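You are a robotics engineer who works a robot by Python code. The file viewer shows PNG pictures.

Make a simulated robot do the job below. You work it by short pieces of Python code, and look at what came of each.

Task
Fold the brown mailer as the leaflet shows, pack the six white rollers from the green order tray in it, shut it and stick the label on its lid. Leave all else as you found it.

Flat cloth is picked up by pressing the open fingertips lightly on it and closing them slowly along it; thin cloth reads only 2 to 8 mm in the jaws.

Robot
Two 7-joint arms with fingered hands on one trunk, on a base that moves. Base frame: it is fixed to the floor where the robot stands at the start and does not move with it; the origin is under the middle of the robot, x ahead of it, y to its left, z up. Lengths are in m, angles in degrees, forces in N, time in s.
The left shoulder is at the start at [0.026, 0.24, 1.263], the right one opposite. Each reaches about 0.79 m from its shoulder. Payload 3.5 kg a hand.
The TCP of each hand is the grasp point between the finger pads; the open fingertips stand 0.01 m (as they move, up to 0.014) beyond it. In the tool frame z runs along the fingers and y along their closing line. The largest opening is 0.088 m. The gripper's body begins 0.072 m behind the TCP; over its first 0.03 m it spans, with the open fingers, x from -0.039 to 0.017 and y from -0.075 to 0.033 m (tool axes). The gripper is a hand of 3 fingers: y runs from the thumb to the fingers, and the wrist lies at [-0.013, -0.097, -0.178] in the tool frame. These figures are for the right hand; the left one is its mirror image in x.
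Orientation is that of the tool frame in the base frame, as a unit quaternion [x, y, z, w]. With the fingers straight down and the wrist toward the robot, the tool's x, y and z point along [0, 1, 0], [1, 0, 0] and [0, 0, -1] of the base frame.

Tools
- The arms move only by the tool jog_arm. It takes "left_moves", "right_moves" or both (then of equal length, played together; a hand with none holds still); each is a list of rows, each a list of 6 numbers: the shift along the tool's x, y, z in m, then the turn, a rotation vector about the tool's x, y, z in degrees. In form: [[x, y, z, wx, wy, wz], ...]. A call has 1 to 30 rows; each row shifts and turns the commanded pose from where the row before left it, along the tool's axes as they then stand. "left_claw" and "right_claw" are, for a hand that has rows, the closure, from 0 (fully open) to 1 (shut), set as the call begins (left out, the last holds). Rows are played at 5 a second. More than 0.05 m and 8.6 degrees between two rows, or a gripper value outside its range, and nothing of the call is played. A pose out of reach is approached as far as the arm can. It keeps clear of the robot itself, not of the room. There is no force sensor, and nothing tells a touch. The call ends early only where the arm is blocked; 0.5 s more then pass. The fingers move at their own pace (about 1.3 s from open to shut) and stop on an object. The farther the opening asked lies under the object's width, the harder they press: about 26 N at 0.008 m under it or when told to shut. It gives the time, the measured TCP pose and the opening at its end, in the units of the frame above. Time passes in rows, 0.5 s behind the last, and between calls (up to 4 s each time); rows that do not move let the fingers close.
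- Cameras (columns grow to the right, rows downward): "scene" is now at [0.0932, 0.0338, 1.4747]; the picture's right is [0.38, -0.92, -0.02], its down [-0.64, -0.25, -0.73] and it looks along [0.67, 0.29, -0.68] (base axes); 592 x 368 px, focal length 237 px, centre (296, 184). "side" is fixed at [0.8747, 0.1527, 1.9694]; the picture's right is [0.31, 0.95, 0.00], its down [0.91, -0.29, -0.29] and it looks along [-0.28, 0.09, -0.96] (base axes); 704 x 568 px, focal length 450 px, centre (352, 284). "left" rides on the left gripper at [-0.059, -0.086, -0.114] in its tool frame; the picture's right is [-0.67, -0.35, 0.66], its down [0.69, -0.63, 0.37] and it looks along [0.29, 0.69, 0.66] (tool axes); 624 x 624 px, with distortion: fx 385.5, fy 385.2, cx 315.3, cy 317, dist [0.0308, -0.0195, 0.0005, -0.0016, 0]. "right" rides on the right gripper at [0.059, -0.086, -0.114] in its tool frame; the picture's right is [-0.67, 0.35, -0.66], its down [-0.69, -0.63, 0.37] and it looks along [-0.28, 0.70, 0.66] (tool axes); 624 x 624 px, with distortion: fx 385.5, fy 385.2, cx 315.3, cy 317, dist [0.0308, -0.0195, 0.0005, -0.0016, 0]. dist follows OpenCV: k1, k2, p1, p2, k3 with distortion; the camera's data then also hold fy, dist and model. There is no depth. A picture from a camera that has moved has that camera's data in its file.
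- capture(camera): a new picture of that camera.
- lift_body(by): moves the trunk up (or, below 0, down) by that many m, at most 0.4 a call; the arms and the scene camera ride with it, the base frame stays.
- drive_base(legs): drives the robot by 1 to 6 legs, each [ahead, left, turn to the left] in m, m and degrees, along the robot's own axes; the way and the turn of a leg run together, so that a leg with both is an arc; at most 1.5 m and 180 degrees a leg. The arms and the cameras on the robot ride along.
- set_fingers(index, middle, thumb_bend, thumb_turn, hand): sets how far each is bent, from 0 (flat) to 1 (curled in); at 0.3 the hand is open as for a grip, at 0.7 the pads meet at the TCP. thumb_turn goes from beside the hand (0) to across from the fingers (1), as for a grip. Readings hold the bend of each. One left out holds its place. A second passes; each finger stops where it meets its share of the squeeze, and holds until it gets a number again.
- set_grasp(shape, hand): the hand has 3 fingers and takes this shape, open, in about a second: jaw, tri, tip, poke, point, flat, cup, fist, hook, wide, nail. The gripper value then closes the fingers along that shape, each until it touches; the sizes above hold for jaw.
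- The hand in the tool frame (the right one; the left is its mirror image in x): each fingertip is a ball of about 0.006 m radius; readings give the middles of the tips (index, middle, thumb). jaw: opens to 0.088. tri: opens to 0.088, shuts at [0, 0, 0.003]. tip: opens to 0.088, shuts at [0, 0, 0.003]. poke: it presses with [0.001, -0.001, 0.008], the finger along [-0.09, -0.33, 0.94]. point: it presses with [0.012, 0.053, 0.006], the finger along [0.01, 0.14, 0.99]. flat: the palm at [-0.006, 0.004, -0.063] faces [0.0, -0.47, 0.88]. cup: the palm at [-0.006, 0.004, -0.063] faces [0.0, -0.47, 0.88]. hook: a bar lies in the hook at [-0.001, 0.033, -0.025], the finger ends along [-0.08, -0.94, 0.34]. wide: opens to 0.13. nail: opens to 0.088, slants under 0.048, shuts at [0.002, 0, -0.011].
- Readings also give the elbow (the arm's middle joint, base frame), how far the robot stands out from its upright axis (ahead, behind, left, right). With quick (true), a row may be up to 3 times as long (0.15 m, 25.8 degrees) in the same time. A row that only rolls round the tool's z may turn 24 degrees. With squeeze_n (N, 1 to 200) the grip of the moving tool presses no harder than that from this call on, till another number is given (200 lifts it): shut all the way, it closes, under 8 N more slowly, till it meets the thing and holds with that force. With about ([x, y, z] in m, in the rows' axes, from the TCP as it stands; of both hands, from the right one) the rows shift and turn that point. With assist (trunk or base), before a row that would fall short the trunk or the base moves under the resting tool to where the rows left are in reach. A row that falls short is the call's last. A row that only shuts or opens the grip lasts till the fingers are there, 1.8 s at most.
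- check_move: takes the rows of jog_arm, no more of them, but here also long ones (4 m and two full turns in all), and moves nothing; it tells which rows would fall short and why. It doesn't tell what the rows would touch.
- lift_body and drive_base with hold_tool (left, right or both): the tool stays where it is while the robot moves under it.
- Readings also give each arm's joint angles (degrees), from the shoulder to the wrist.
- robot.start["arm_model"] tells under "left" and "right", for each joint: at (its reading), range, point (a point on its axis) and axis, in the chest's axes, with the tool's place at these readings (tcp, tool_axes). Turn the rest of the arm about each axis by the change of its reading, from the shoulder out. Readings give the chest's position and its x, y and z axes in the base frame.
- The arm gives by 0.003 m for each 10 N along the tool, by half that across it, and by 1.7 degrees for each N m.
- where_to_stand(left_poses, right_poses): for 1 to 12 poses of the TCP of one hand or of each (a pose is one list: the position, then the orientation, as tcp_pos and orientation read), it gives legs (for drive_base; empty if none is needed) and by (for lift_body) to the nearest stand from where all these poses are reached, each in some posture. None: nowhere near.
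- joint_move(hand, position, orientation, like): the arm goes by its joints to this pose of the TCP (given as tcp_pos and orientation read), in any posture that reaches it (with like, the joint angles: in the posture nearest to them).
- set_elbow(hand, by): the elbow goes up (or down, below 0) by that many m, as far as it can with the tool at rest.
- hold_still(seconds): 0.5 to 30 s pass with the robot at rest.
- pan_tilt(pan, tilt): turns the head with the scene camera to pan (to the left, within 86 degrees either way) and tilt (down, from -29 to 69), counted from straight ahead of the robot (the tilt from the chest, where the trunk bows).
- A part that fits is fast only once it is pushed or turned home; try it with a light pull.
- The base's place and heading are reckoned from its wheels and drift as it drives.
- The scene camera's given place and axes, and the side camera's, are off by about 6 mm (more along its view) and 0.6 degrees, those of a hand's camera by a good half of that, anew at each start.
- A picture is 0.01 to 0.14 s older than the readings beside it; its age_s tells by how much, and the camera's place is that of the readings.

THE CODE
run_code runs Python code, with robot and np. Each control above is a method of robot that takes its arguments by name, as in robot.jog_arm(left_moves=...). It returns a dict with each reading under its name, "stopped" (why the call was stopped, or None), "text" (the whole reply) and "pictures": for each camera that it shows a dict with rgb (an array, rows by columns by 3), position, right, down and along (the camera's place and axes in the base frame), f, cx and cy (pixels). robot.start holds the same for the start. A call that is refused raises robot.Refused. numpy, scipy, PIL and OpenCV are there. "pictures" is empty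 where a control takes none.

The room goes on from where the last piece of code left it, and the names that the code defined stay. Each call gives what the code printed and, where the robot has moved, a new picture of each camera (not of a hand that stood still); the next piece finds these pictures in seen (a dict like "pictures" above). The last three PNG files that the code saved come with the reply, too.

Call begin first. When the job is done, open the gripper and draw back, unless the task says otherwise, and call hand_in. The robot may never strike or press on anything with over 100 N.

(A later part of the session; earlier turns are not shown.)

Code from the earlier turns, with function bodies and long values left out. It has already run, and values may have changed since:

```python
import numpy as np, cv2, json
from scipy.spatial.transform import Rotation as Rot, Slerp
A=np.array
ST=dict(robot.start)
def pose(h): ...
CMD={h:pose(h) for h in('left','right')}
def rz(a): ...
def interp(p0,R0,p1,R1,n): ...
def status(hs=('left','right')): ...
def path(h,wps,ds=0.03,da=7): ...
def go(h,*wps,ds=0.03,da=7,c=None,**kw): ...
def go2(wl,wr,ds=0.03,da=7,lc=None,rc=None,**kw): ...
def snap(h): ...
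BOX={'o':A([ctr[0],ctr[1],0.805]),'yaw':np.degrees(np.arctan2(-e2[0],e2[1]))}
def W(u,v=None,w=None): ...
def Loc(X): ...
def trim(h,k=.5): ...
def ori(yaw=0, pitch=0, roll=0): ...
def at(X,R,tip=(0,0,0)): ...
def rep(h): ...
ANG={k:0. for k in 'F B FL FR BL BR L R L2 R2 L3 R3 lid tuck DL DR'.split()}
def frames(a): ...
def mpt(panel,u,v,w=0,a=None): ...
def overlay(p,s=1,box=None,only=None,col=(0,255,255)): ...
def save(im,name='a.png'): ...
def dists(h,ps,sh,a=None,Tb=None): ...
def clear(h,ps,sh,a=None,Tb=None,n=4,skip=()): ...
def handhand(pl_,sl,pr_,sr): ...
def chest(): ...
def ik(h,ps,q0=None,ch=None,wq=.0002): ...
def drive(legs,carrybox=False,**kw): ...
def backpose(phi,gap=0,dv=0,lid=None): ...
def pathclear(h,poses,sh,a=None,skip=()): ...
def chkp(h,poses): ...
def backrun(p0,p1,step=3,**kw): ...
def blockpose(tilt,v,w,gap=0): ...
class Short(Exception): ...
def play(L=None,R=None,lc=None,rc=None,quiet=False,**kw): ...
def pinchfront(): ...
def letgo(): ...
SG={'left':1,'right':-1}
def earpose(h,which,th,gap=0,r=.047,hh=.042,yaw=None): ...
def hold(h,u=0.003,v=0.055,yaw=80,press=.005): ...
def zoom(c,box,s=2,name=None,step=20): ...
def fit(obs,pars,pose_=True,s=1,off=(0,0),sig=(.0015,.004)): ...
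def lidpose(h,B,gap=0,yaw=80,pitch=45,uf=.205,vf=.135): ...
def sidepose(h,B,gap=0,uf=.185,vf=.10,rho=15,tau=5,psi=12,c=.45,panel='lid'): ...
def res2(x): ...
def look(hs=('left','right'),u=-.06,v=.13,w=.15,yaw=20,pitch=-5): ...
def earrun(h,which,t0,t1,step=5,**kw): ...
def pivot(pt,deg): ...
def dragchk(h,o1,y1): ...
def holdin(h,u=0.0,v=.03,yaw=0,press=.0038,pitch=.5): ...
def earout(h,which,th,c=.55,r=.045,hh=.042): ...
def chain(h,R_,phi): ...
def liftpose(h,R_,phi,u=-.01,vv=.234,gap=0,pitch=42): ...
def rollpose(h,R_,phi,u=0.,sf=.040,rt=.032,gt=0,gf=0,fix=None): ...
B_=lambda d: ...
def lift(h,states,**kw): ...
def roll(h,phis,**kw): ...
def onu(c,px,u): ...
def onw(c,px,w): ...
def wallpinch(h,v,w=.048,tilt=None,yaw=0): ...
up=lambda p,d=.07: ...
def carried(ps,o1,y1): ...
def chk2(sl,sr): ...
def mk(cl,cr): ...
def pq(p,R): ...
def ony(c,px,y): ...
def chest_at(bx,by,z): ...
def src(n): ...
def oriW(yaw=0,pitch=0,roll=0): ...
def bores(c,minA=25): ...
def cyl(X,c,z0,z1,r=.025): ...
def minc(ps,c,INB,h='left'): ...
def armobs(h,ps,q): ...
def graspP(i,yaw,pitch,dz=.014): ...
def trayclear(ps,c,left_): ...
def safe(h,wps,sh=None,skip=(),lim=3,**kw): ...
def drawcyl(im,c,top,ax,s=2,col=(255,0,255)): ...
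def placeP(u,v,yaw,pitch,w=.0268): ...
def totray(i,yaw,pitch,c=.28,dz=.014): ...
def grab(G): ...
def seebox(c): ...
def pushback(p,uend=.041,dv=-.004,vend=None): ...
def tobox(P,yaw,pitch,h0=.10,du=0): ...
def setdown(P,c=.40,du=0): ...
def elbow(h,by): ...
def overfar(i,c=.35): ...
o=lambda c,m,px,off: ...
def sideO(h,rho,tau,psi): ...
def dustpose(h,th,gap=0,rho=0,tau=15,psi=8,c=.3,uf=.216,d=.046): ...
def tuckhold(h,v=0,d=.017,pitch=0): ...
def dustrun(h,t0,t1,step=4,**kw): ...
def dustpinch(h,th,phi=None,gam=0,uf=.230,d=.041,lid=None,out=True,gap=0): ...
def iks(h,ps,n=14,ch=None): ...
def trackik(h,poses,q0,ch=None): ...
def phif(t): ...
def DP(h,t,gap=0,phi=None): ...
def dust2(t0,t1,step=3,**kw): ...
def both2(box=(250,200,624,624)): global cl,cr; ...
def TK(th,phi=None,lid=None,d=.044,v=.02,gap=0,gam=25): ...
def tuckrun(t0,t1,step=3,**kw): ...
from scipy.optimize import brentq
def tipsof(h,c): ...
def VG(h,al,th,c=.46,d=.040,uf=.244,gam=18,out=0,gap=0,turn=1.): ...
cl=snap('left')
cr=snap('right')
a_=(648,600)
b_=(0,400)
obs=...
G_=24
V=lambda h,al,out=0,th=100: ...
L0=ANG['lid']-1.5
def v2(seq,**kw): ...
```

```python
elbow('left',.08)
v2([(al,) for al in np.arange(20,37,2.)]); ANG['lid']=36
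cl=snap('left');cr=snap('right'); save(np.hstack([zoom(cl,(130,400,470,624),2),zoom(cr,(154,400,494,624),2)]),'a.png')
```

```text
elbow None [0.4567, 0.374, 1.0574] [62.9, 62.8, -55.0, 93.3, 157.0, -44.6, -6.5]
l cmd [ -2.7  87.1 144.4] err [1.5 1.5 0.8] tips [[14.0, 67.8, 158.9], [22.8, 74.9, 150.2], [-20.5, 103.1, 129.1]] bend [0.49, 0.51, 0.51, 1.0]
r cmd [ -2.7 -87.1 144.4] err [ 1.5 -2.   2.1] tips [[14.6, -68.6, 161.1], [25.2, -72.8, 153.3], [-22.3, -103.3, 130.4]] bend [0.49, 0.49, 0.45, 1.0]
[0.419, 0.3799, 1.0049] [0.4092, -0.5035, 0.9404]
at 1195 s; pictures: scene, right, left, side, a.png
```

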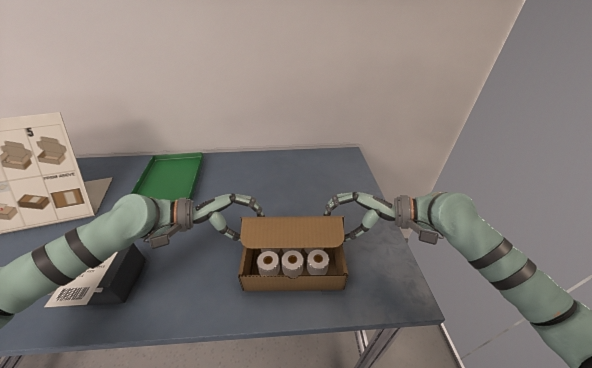

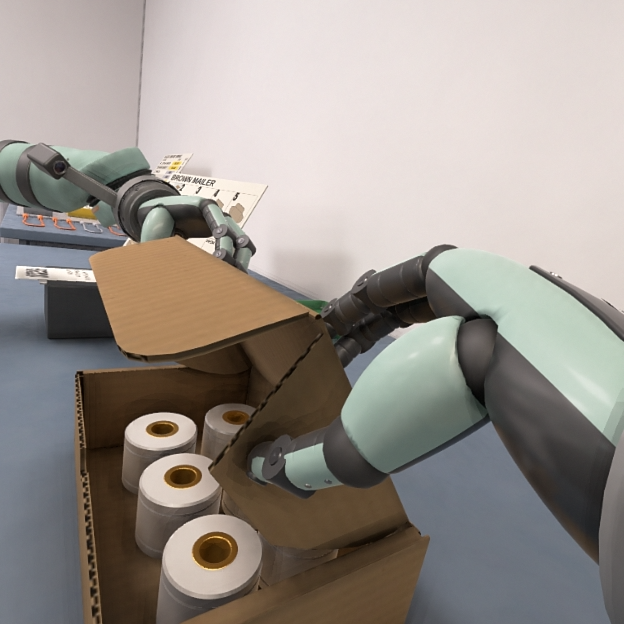

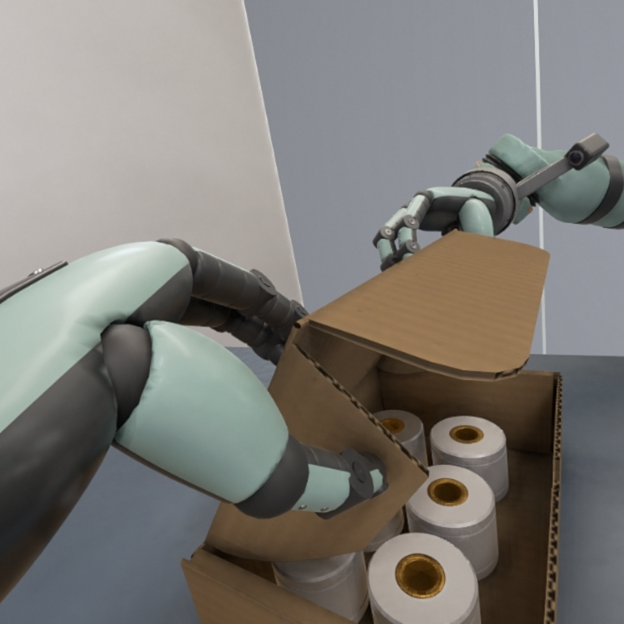

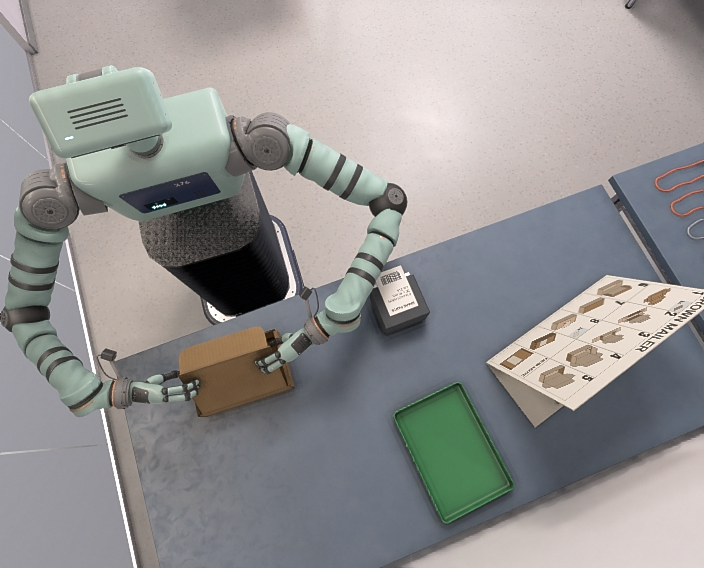

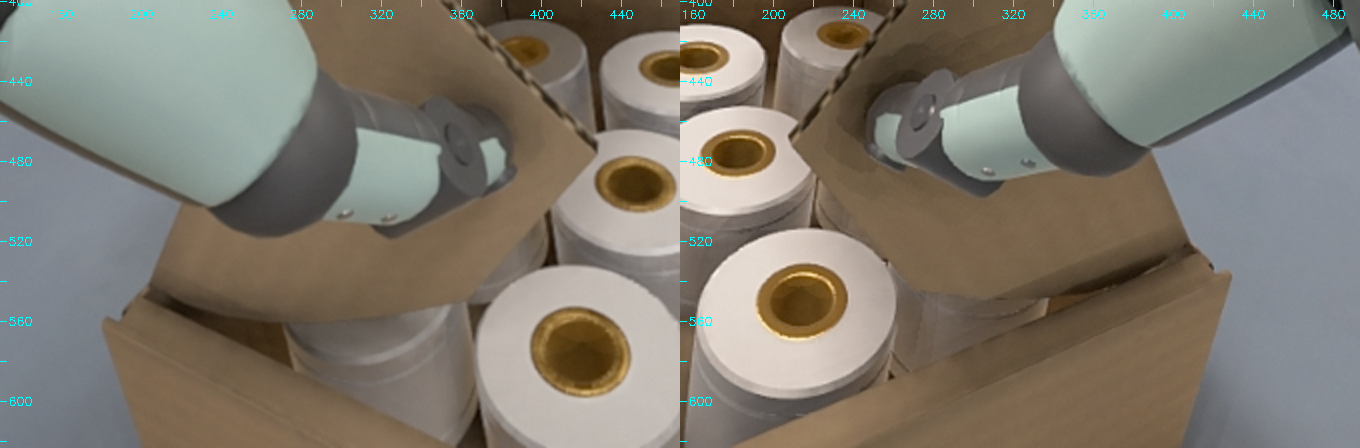

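```python
elbow('left',.08); elbow('right',.06)
v2([(al,) for al in np.arange(38,61,2.)]); ANG['lid']=60
v2([(60,o_) for o_ in(.003,.006,.009,.012)]); ANG['DL']=ANG['DR']=88
cl=snap('left');cr=snap('right'); save(overlay(cl,2,(100,150,624,624)),'a.png'); save(overlay(cr,2,(0,150,524,624)),'b.png')
```

```text
elbow None [0.4285, 0.3893, 1.0514] [56.9, 67.3, -55.6, 104.1, 159.7, -30.6, -34.7]
elbow None [0.421, -0.5371, 0.9965] [47.6, 58.0, -38.6, 102.0, 139.4, -41.6, -14.4]
l cmd [-27.9  87.1 107.7] err [2.1 1.6 0.5] tips [[-18.2, 68.4, 126.7], [-6.1, 74.9, 122.7], [-36.7, 104.1, 84.6]] bend [0.49, 0.51, 0.47, 1.0]
r cmd [-27.9 -87.1 107.7] err [ 3.4 -1.8  2.4] tips [[-18.0, -68.4, 127.4], [-5.3, -74.8, 124.8], [-37.5, -104.7, 87.0]] bend [0.52, 0.52, 0.5, 1.0]
[0.3768, 0.386, 0.9578] [0.3713, -0.5304, 0.9349]
l cmd [-27.9  99.1 107.7] err [2.7 0.5 1.1] tips [[-17.1, 78.2, 128.0], [-5.5, 85.8, 123.3], [-37.1, 114.3, 86.7]] bend [0.49, 0.51, 0.52, 1.0]
r cmd [-27.9 -99.1 107.7] err [ 2.6 -1.8  1.2] tips [[-16.6, -78.2, 130.0], [-4.6, -84.6, 125.5], [-37.6, -116.3, 84.9]] bend [0.47, 0.49, 0.48, 1.0]
[0.3722, 0.3885, 0.9584] [0.3649, -0.5349, 0.9359]
at 1201 s; pictures: scene, right, left, side, a.png, b.png
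```

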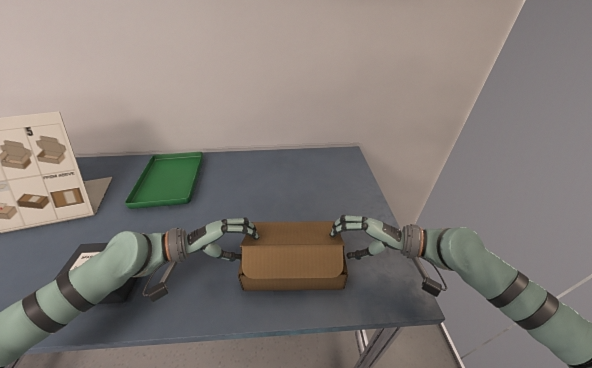

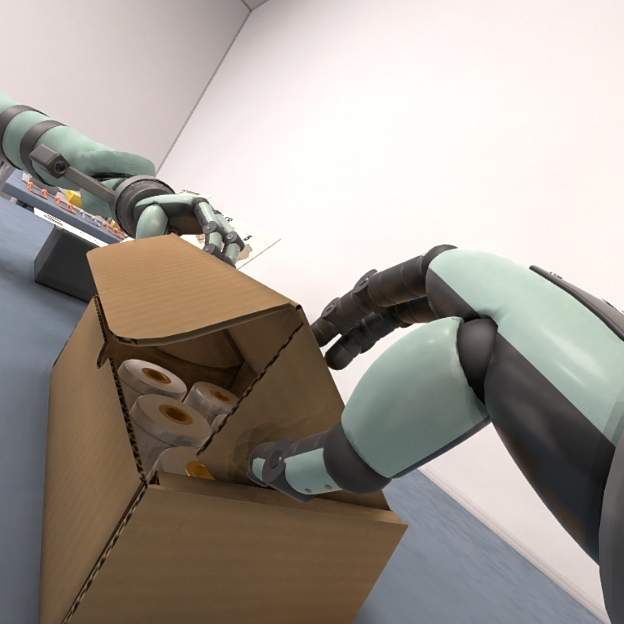

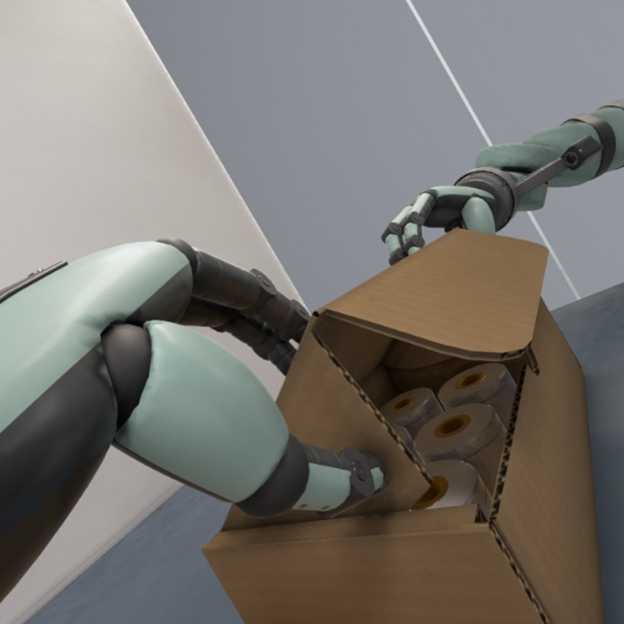

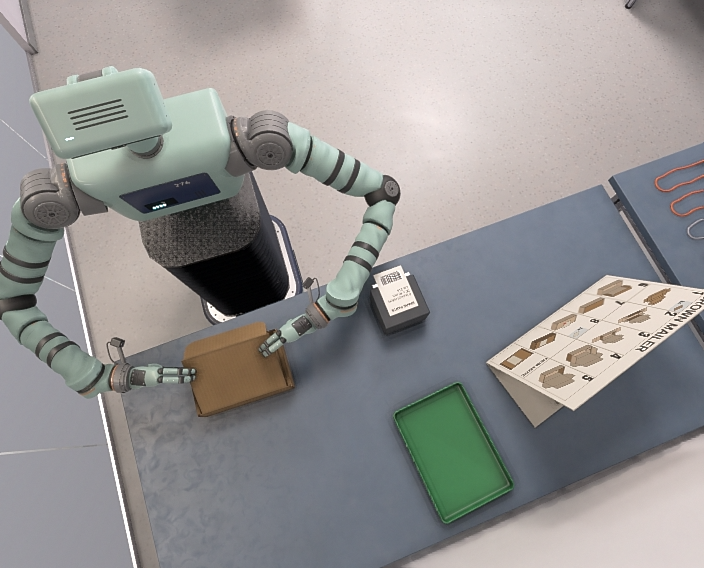

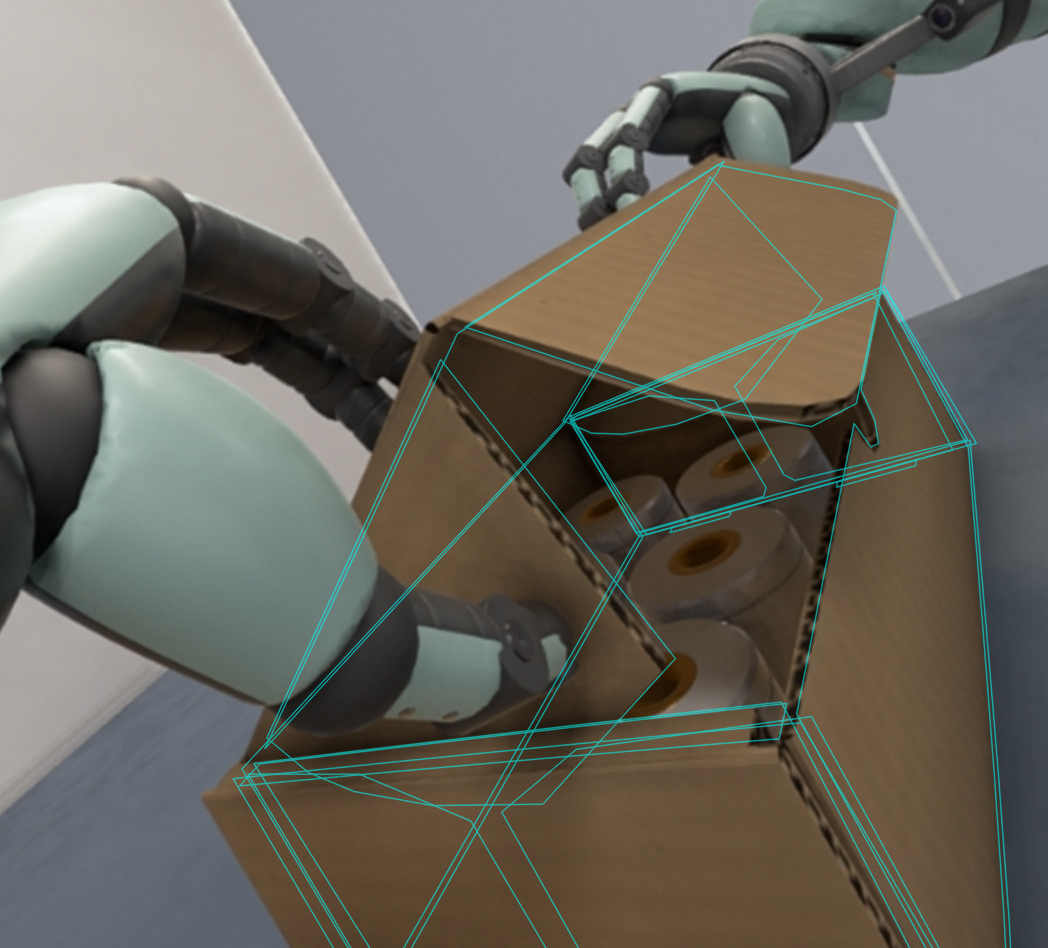

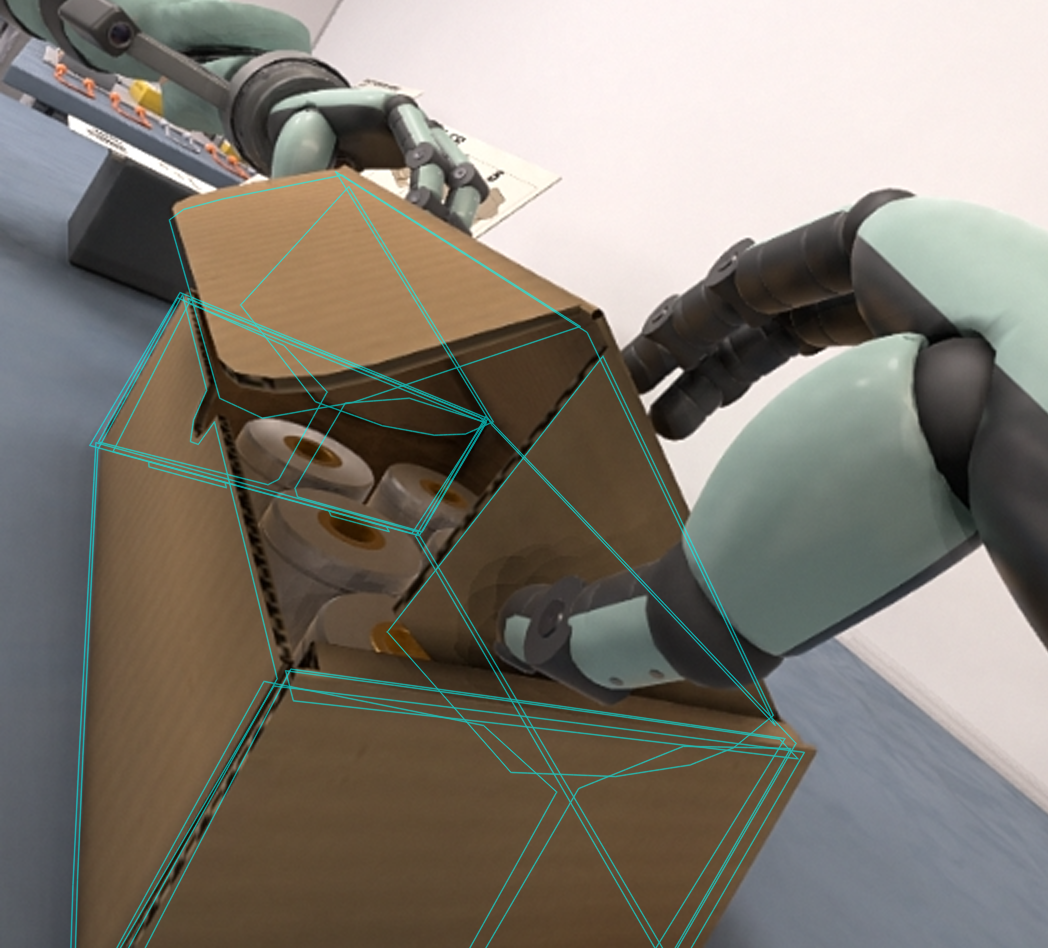

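```python
a_=(200,300);b_=(0,300)
obs=[o(cl,('lid',.277,.102,-.00125),(433,327),a_),o(cl,('DL',.25,.16,-.001),(662,668),a_),o(cl,('F',-.138,.11,-.001),(788,738),a_),o(cl,('L',.0725,.18,-.002),(203,798),a_),o(cl,('F',-.138,-.11),(880,293),a_),o(cl,('R',-.0725,-.113,-.002),(972,443),a_),o(cl,('tuck',.337,.079,-.00125),(856,392),a_),
o(cr,('lid',.277,-.102,-.00125),(596,313),b_),o(cr,('DR',.25,-.16,-.001),(394,609),b_),o(cr,('F',-.138,-.11,-.001),(289,666),b_),o(cr,('R',.0725,-.18,-.002),(815,748),b_),o(cr,('L',-.0725,.113,-.002),(95,443),b_),o(cr,('tuck',.337,-.079,-.00125),(224,370),b_)]
fit(obs,['lid','tuck','F'],s=2)
def FV(al,th,c=.46,d=.040,v=0.,gam=15,gap=0,h='left'):
    a=dict(ANG); a['lid']=al; a['tuck']=th; F_=frames(a); TL=F_['lid']; J=tipsof(h,c)
    Xt=W((F_['tuck']@A([.277+d,v,-.008,1]))[:3]); n=rz(BOX['yaw']).apply(TL[:3,2]); o_=W(TL[:3,3])
    def mk_(pt):
        R=ori(0,pt,-gam*SG[h]); return Xt-R.apply(J[2]),R
    def f(pt):
        p,R=mk_(pt); return ((p+R.apply(J[:2])-o_)@n).max()+.008
    pt=brentq(f,-10,75); p,R=mk_(pt); a['pitch']=pt
    return (p-R.apply([0,0,gap]),R),a
BS=lambda gap=0,w=.038: at([.0735+.0105+gap,-.005,w],ori(90,5))
print('backstop',clear('right',BS(),1.),ik('right',BS())[0].round(0))
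q=A([78.4, 51.2, -68.5, 113.8, 7.7, -69.0, 126.9])
for al,th in((58,73),(59,90),(60,108),(66,108),(70,108)):
    ps,a=FV(al,th); q,e,el=ik('left',ps,q); T_=np.linalg.inv(frames(a)['lid']); tp=Loc(ps[0]+ps[1].apply(tipsof('left',.46)))@T_[:3,:3].T+T_[:3,3]
    print(al,th,round(a['pitch']),round(e*1000),q.round(0),el.round(2),tp[:2,0].round(3),'tip',mpt('tuck',.337,0,-.0025,a).round(3),clear('left',ps,.46,a,n=2,skip=('indextip','middletip',('thumbtip','tuck'))),handhand(ps,.46,pose('right'),.46),handhand(ps,.46,BS(),1.))
print(mpt('F',-.138,.05))
```

```text
box [ 0.6722 -0.0752  0.8025] 0.48 {'lid': '59.4±0.1', 'tuck': '72.6±0.4', 'F': '90.2±0.3'} res [-1.2 -0.8  0.4  1.8 -0.  -0.5  2.5 -0.4 -2.7 -0.4  1.9  1.1 -0.4 -0.5  0.5 -0.5  0.5  2.7 -1.  -1.2 -1.8 -0.4 -0.1 -1.1  0.9  0.1]
  cam [0.7 0.2 1.5] [-0.07  0.27 -0.32]
  cam [-2.   0.8  0.9] [ 0.12 -0.25  0.38]
backstop index-B:-1 index-lid:0 thumb-B:1 indextip-B:2 [ 76.  27. -56.  59. 122. -74. -36.]
58 73 16 0 [  71.   39.  -64.  133.   60. -119.  139.] [0.52 0.26 1.02] [0.255 0.253] tip [-0.092  0.     0.102] thumb-tuck:7 middle-lid:12 indextip/indextip:68 middle/palm:82
59 90 22 0 [  69.   39.  -68.  134.   49. -118.  139.] [0.52 0.26 1.01] [0.248 0.245] tip [-0.079  0.     0.087] thumb-tuck:7 index-lid:12 indextip/indextip:67 middle/palm:78
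60 108 23 0 [  68.   39.  -69.  132.   44. -114.  136.] [0.52 0.27 1.  ] [0.235 0.233] tip [-0.062  0.     0.078] thumb-tuck:7 index-lid:12 indextip/indextip:68 middle/palm:67
66 108 29 0 [  68.   39.  -76.  132.   34. -115.  140.] [0.51 0.27 1.  ] [0.235 0.233] tip [-0.063  0.     0.064] thumb-tuck:7 index-lid:12 indextip/indextip:69 middle/palm:72
70 108 33 0 [  67.   38.  -80.  131.   27. -115.  141.] [0.51 0.26 0.99] [0.235 0.233] tip [-0.062  0.     0.054] thumb-tuck:7 thumbtip-F:8 index/indextip:69 middle/palm:75
[-0.0695  0.05    0.0658]
at 1201 s; pictures: none, as the robot has not moved
```

```python
F0=lambda gap: FV(59.4,73,gap=gap)[0]
p,R=CMD['left']; 
go('left',(p+B_([.003,.012,.006]),R),(p+B_([0,.04,.04]),R),ds=.012,quiet=True)
if ST['left_elbow'][2]<1.04: elbow('left',1.08-ST['left_elbow'][2])
wps=[(W([-.07,.09,.19]),Rot.from_matrix(interp(*CMD['left'],*F0(.06),2)[0][1].as_matrix())),F0(.06)]
s=path('left',wps); print(min((handhand(x,.46,pose('right'),.46) for x in s),key=lambda t:float(t.split(':')[1])))
safe('left',wps,.46,quiet=True); trim('left'); print(ST['left_elbow'],ST['left_joint angles'])
print(chkp('left',path('left',[F0(0)])+[FV(60,t)[0] for t in(85,100,113)]+[FV(a_,113)[0] for a_ in(65,71)]))
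safe('left',[F0(.015)],.46,quiet=True)
cl=snap('left');cr=snap('right'); save(overlay(cl,2,(100,150,624,624)),'a.png'); save(overlay(cr,2,(0,150,524,624)),'b.png')
```

```text
elbow None [0.3626, 0.4211, 1.018] [34.4, 70.0, -33.1, 111.1, 162.0, -34.3, -61.4]
indextip/index:101
clear thumbtip-lid:26 at 1/10
left hand would fall short: row 7, 8, 9, 10 (row 7: joint 4 at its end (1 is at the shoulder); short by 0.015 m and 6.0 degrees; another posture of the arm reaches the last pose; with assist the robot looks for a place from which the rows are in reach)
Traceback (most recent call last):
  File "code222", line 7, in <module>
    safe('left',wps,.46,quiet=True); trim('left'); print(ST['left_elbow'],ST['left_joint angles'])
    ~~~~^^^^^^^^^^^^^^^^^^^^^^^^^^^
  File "code167", line 6, in safe
    if not t.startswith('every'): print(t); raise Short()
                                            ^^^^^^^^^^^^^
Short
at 1204 s; pictures: scene, left, side
```

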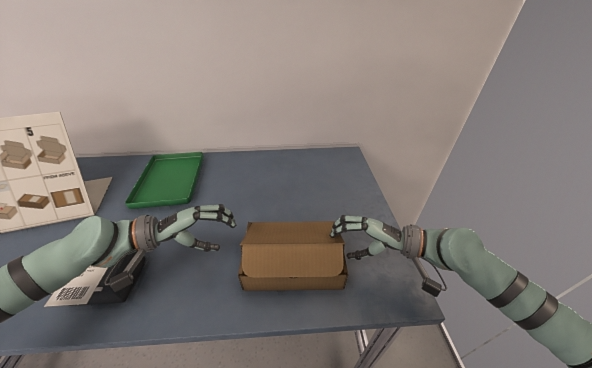

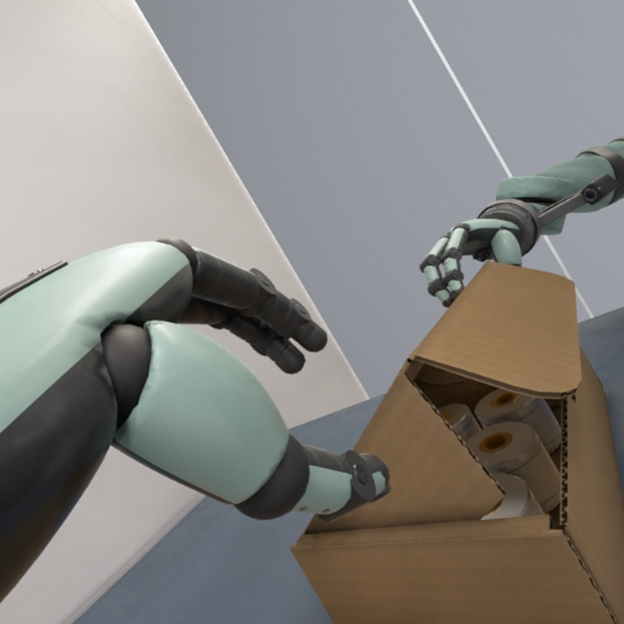

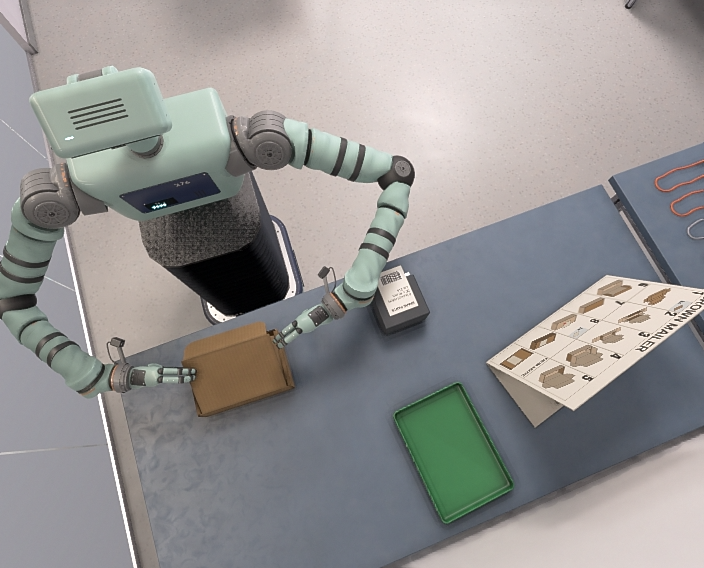

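```python
print(Loc(pose('right')[0]))
drive([[-.085,0,0]],hold_tool='right'); print(Loc(pose('right')[0]),Loc(pose('left')[0])); status(); print(ST['left_elbow'],ST['right_elbow'])
wps=[(W([-.08,.09,.19]),interp(*CMD['left'],*F0(.06),2)[0][1]),F0(.06)]
print(chkp('left',path('left',wps+[F0(0)])+[FV(60,t)[0] for t in(85,100,113)]+[FV(a_,113)[0] for a_ in(65,71)]))
```

```text
[-0.0237 -0.1044  0.109 ]
base [ 0.0882 -0.0805 -0.4   ] None
[-0.0243 -0.1043  0.109 ] [-0.1103  0.1396  0.1469]
left p [0.5607 0.0635 0.9494] err mm [0. 0. 0.] rot [0. 0. 0.] w 0.0487 J [34.3, 69.9, -33.1, 111.0, 161.9, -34.4, -61.3]
right p [ 0.6488 -0.1797  0.9115] err mm [0. 0. 0.] rot [0. 0. 0.] w 0.0482 J [43.1, 43.0, -26.8, 85.6, 140.1, -52.4, -45.0]
[0.2776, 0.4212, 1.0149] [0.3406, -0.4873, 0.9382]
every row is in reach
at 1206 s; pictures: scene, left, side
```

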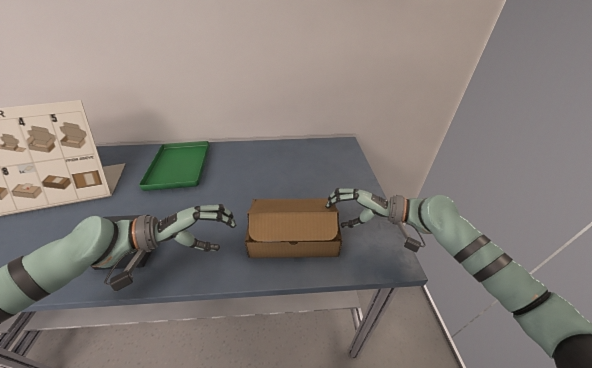

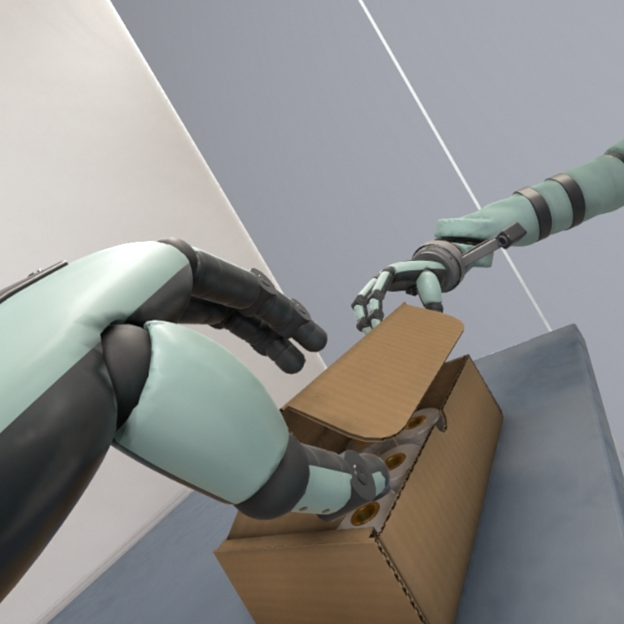

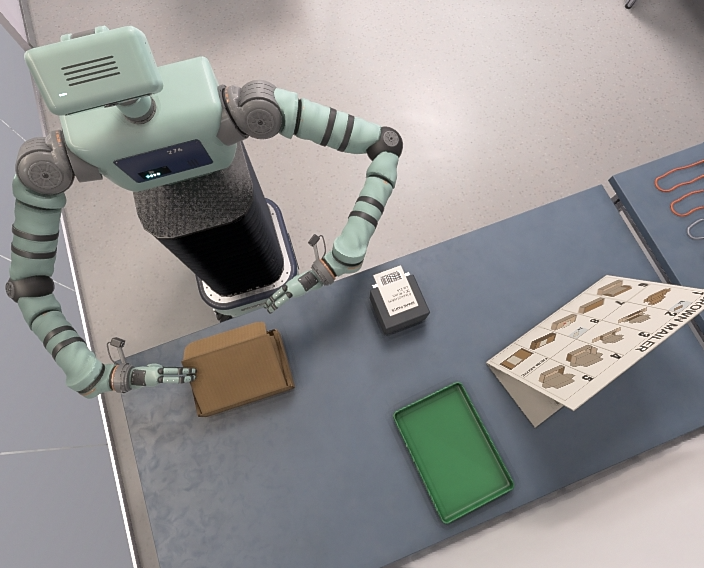

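```python
safe('left',wps,.46,quiet=True); trim('left'); print(ST['left_elbow'],ST['left_joint angles'])
safe('left',[F0(.018)],.46,quiet=True); rep('left')
cl=snap('left');cr=snap('right'); save(overlay(cl,2),'a.png'); save(overlay(cr,2,(0,150,524,624)),'b.png')
```

```text
clear middletip-lid:42 at 9/10
[0.4225, 0.2477, 0.9839] [64.1, 33.1, -41.6, 124.0, 60.7, -118.0, 114.8]
clear middletip-lid:11 at 1/2
l cmd [-58.6   5.4 143.4] err [-0.  -0.9 -0.2] tips [[-28.6, -0.8, 150.1], [-28.9, 12.0, 147.2], [-86.2, 3.8, 131.8]] bend [0.48, 0.49, 0.47, 1.0]
at 1210 s; pictures: scene, left, side, a.png, b.png
```

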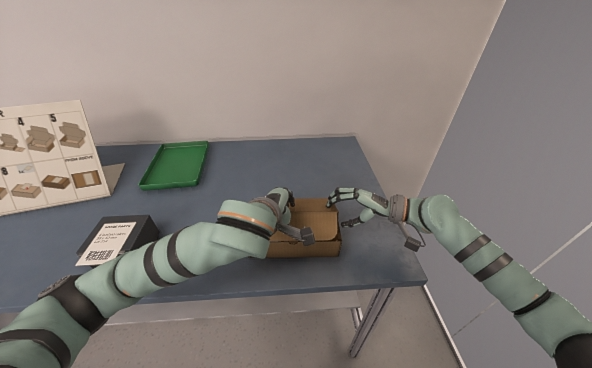

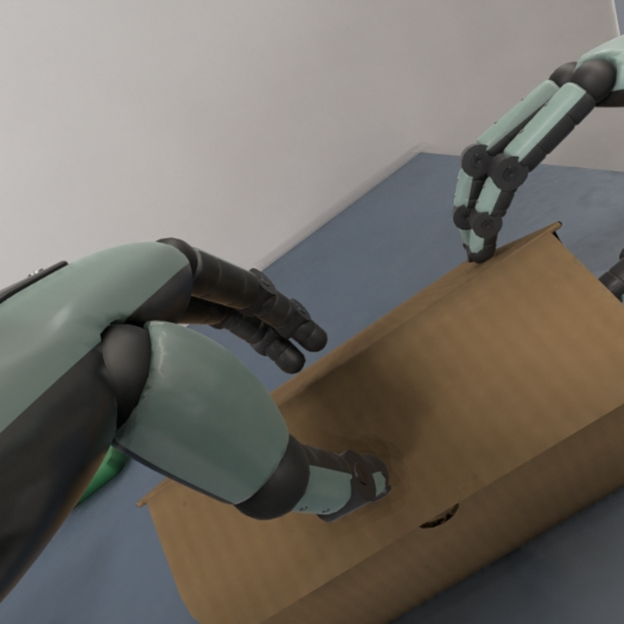

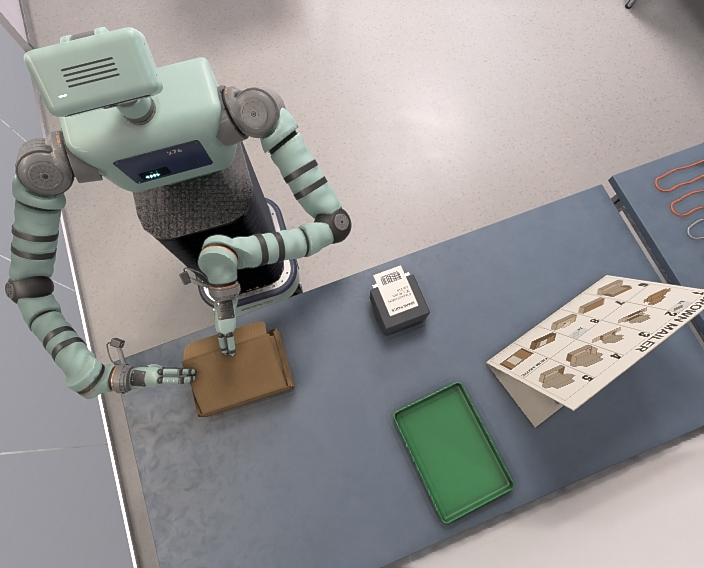

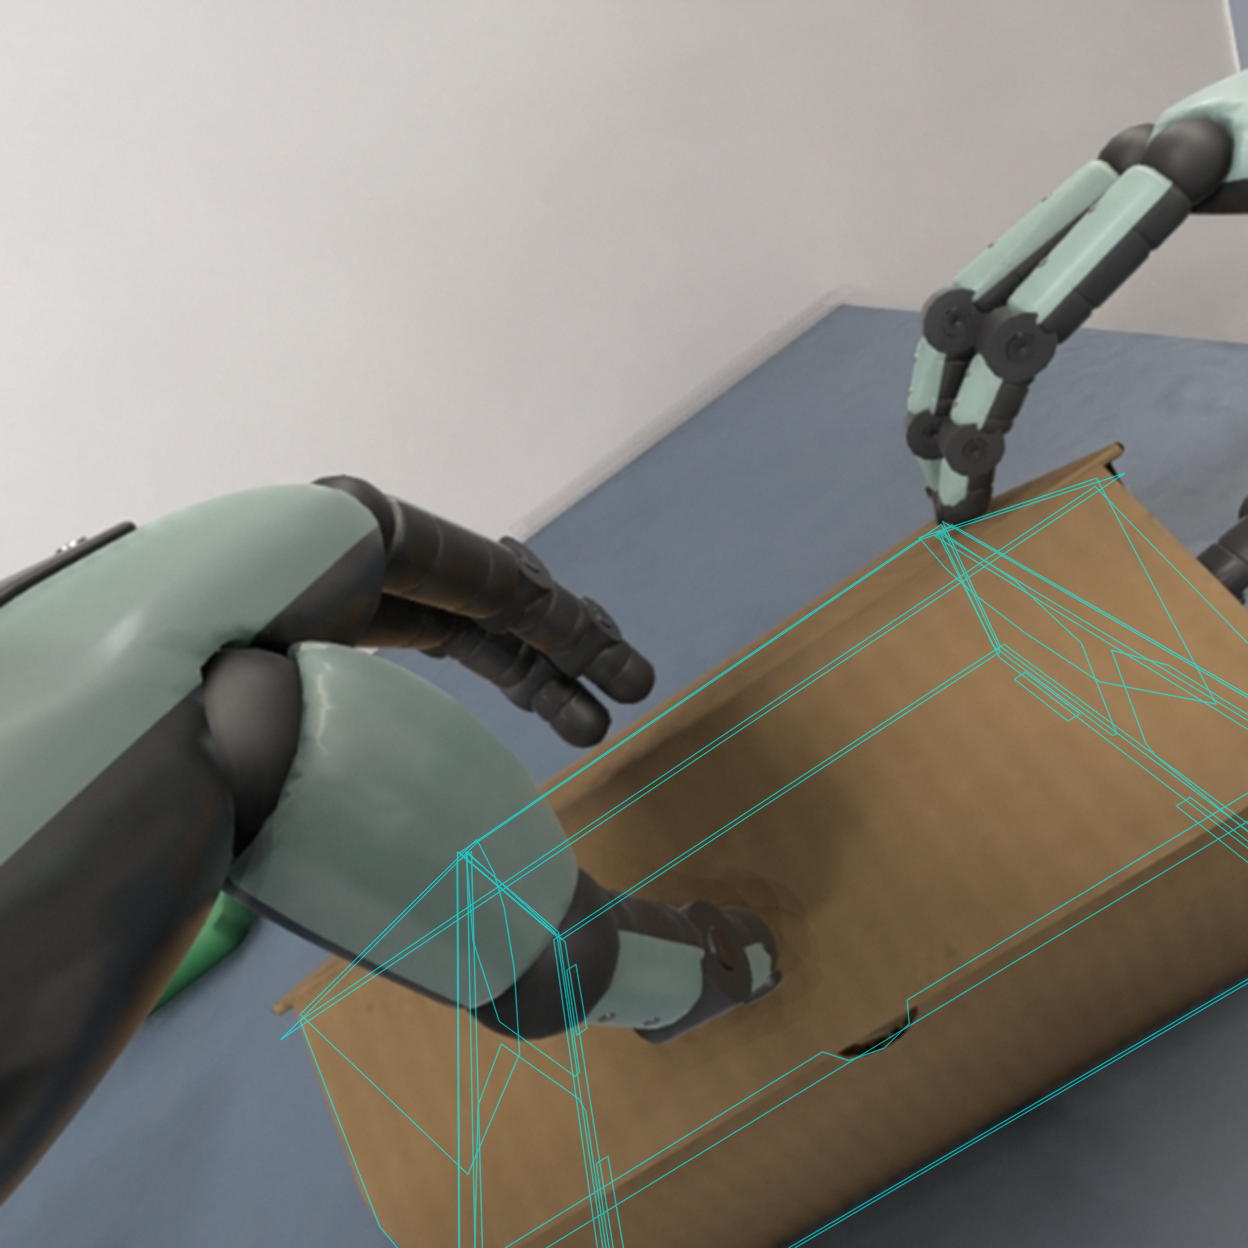

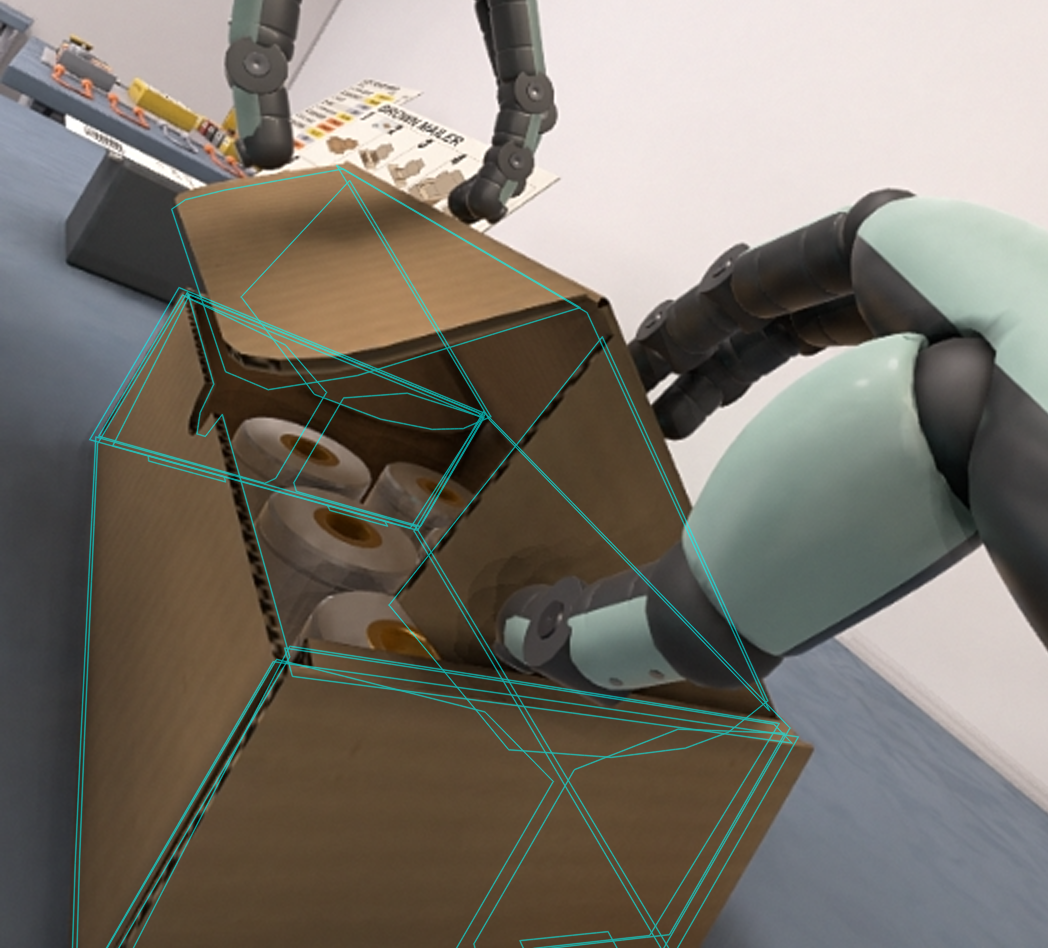

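```python
trim('left'); go('left',FV(58,73,gap=.004)[0],FV(59,77)[0],ds=.005,quiet=True); rep('left'); ANG['lid']=59; ANG['tuck']=76
p,R=CMD['right']
go('right',(p+B_([.004,-.010,.008]),R),(p+B_([.01,-.045,.04]),R),ds=.012,quiet=True)
B1=up(BS(.012),.075)
wps=[(W([.07,-.12,.15]),interp(*CMD['right'],*B1,2)[0][1]),B1]
s=path('right',wps); print(min((handhand(pose('left'),.46,x,.7) for x in s),key=lambda t:float(t.split(':')[1])))
safe('right',wps,.7,c=.97,quiet=True,squeeze_n=26); trim('right')
safe('right',[BS(.012)],1.,ds=.015,quiet=True); rep('right'); print(ST['right_elbow'],ST['left_elbow'])
cl=snap('left');cr=snap('right'); save(overlay(cr,2),'b.png')
```

```text
l cmd [-51.9   0.7 126.1] err [-0.7  0.6  1.3] tips [[-22.7, -3.9, 134.9], [-22.9, 8.8, 132.1], [-81.4, 0.3, 114.8]] bend [0.48, 0.48, 0.47, 1.0]
middle/index:90
clear thumbtip-lid:41 at 8/9
right hand would fall short: row 7, 8, 9 (row 7: the arm is stretched; short by 0.016 m and 4.0 degrees; the last pose is in reach with the trunk moved by -0.1 m; with assist the robot looks for a place from which the rows are in reach)
Traceback (most recent call last):
  File "code225", line 7, in <module>
    safe('right',wps,.7,c=.97,quiet=True,squeeze_n=26); trim('right')
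    ~~~~^^^^^^^^^^^^^^^^^^^^^^^^^^^^^^^^^^^^^^^^^^^^^^
  File "code167", line 6, in safe
    if not t.startswith('every'): print(t); raise Short()
                                            ^^^^^^^^^^^^^
Short
at 1214 s; pictures: scene, right, left, side
```

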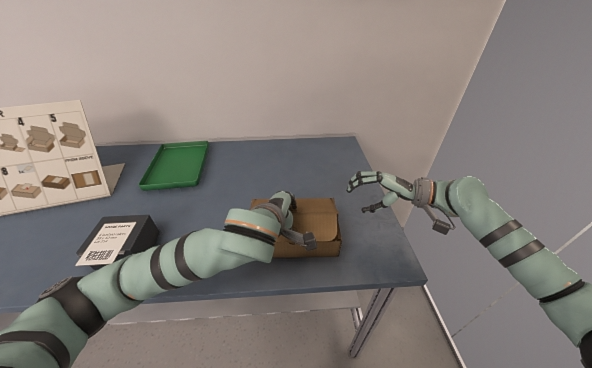

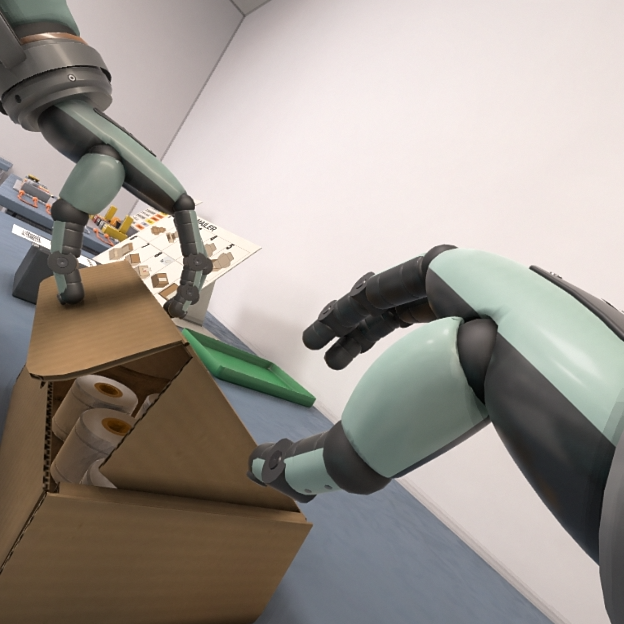

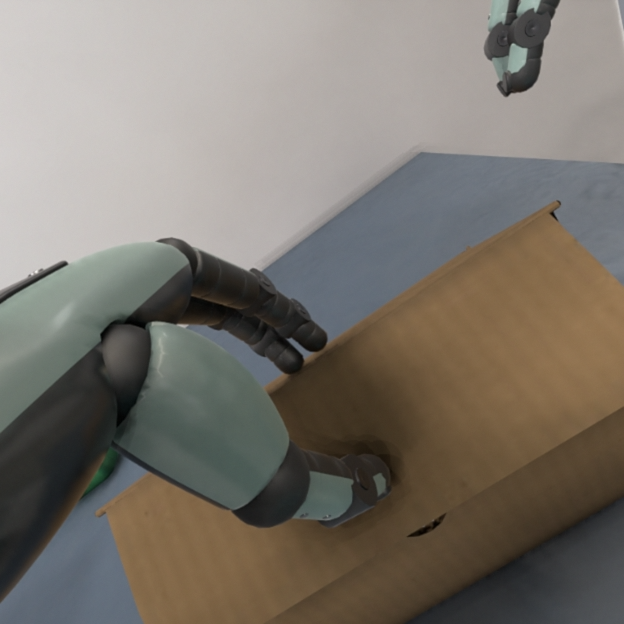

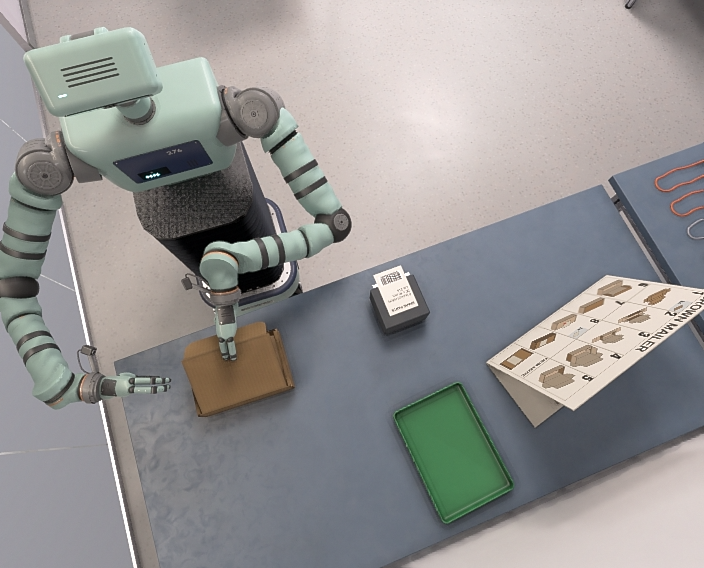

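```python
def BS(gap=0,yaw=75,pitch=10,roll=-15,w=.048,v=0):
    R=ori(yaw,pitch,roll)
    def f(u):
        D,N=dists('right',at([u,v,w],R),1.); return min(D['B'].min(),D['lid'].min())
    u=brentq(f,.078,.16); return at([u+gap,v,w],R)
for yaw,pitch,roll in((90,10,-18),(75,10,-15),(75,20,-12),(65,10,-10),(60,20,-10),(80,30,-15)):
    ps=BS(0,yaw,pitch,roll); print(yaw,pitch,roll,Loc(ps[0]).round(3),(ps[1].apply([0,0,1])).round(2),clear('right',ps,1.,n=3),chkp('right',path('right',[up(BS(.008,yaw,pitch,roll),.055),ps]))[:90],handhand(FV(60,113)[0],.46,ps,1.))
```

```text
90 10 -18 [0.105 0.    0.048] [ 0.31  0.17 -0.94] cam-lid:-0 cam-DR:1 thenar-lid:12 every row is in reach index/palm:58
75 10 -15 [ 0.116 -0.     0.048] [ 0.29  0.1  -0.95] cam-lid:0 cam-DR:5 thenar-lid:17 every row is in reach indextip/cam:51
75 20 -12 [0.14  0.    0.048] [ 0.29  0.27 -0.92] cam-lid:0 cam-DR:1 cam-R2:31 right hand would fall short: row 8, 10 (row 8: the arm is stretched; short by 0.015 m and  indextip/cam:72
65 10 -10 [0.108 0.    0.048] [ 0.23  0.08 -0.97] cam-lid:0 cam-tuck:7 thenar-lid:10 every row is in reach index/cam:36
60 20 -10 [0.156 0.    0.048] [ 0.32  0.21 -0.93] cam-lid:-0 cam-DR:13 cam-tuck:39 right hand would fall short: row 10 (row 10: the arm is stretched; short by 0.009 m and 0. indextip/cam:45
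Traceback (most recent call last):
  File "code226", line 7, in <module>
    ps=BS(0,yaw,pitch,roll); print(yaw,pitch,roll,Loc(ps[0]).round(3),(ps[1].apply([0,0,1])).round(2),clear('right',ps,1.,n=3),chkp('right',path('right',[up(BS(.008,yaw,pitch,roll),.055),ps]))[:90],handhand(FV(60,113)[0],.46,ps,1.))
  File "code226", line 5, in BS
    u=brentq(f,.078,.16); return at([u+gap,v,w],R)
ValueError: f(a) and f(b) must have different signs
at 1214 s; pictures: scene, side
```

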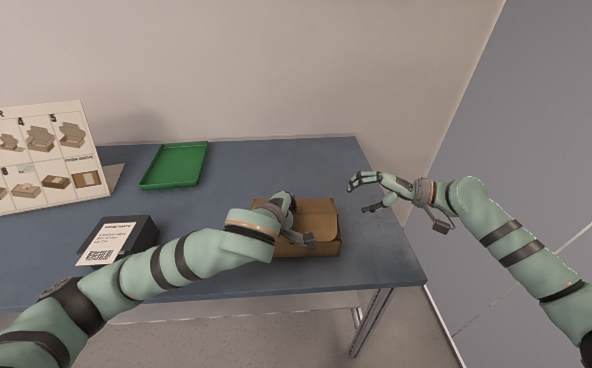

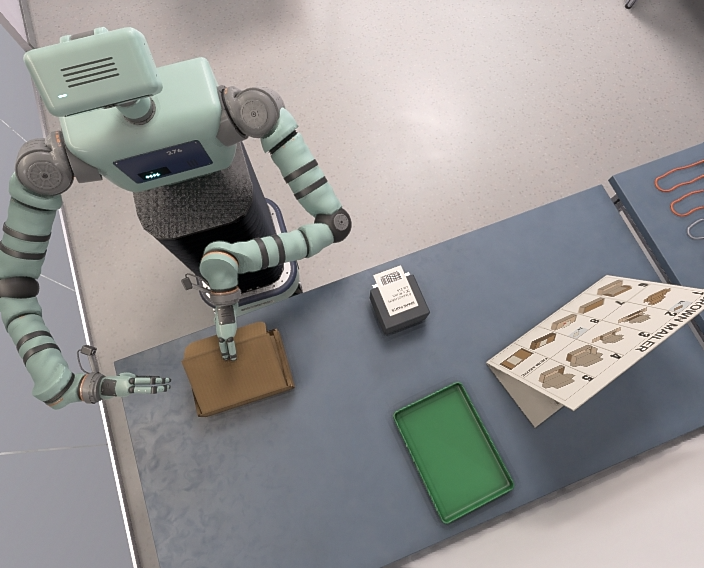

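```python
def BS(gap=0,yaw=90,pitch=0,roll=-6,w=.046,v=0):
    R=ori(yaw,pitch,roll)
    def f(u):
        D,N=dists('right',at([u,v,w],R),1.); m=A([n not in('cam','wrist','palm') for n in N]); return min(D['B'][m].min(),D['lid'][m].min())
    u=brentq(f,.080,.16); return at([u+gap,v,w],R)
p0=Loc(pose('left')[0]); drive([[.035,0,0]],hold_tool='left'); print(p0,Loc(pose('left')[0]))
for yaw,pitch,roll in((90,0,-3),(90,0,-6),(90,0,-10),(80,0,-6),(80,-8,-8)):
    ps=BS(0,yaw,pitch,roll); print(yaw,pitch,roll,Loc(ps[0]).round(3),clear('right',ps,1.,n=9),chkp('right',path('right',[up(BS(.008,yaw,pitch,roll),.055),ps]))[:90],handhand(FV(60,113)[0],.46,ps,1.))
print(chkp('left',[FV(60,t)[0] for t in(85,100,113)]+[FV(a_,113)[0] for a_ in(65,71)]))
```

```text
base [ 0.1231 -0.0804 -0.3   ] None
[-0.0511  0.0013  0.1269] [-0.0523  0.0017  0.1269]
90 0 -3 [0.086 0.    0.046] index-B:-0 index-lid:0 thumb-B:4 indextip-B:4 thumb-lid:4 thumbtip-B:8 thenar-lid:11 thenar-B:11 middle-B:16 every row is in reach middle/palm:58
90 0 -6 [0.087 0.    0.046] index-B:-0 index-lid:0 thumb-B:4 thumb-lid:4 indextip-B:5 thumbtip-B:9 thenar-lid:10 thenar-B:11 middle-B:17 every row is in reach middle/palm:56
90 0 -10 [0.089 0.    0.046] index-B:0 index-lid:0 thumb-B:4 thumb-lid:4 indextip-B:7 thenar-lid:9 thenar-B:10 thumbtip-B:11 middle-B:17 every row is in reach middle/palm:52
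80 0 -6 [0.087 0.    0.046] thumb-lid:0 thumb-B:0 index-B:3 index-lid:3 indextip-B:6 thenar-lid:7 thumbtip-B:8 thenar-B:9 middletip-B:19 every row is in reach index/cam:52
80 -8 -8 [0.087 0.    0.046] thumb-B:-0 thumb-lid:1 index-B:2 index-lid:3 indextip-B:6 thumbtip-B:8 thenar-lid:10 thenar-B:12 middletip-B:19 every row is in reach index/cam:38
every row is in reach
at 1215 s; pictures: scene, right, side
```

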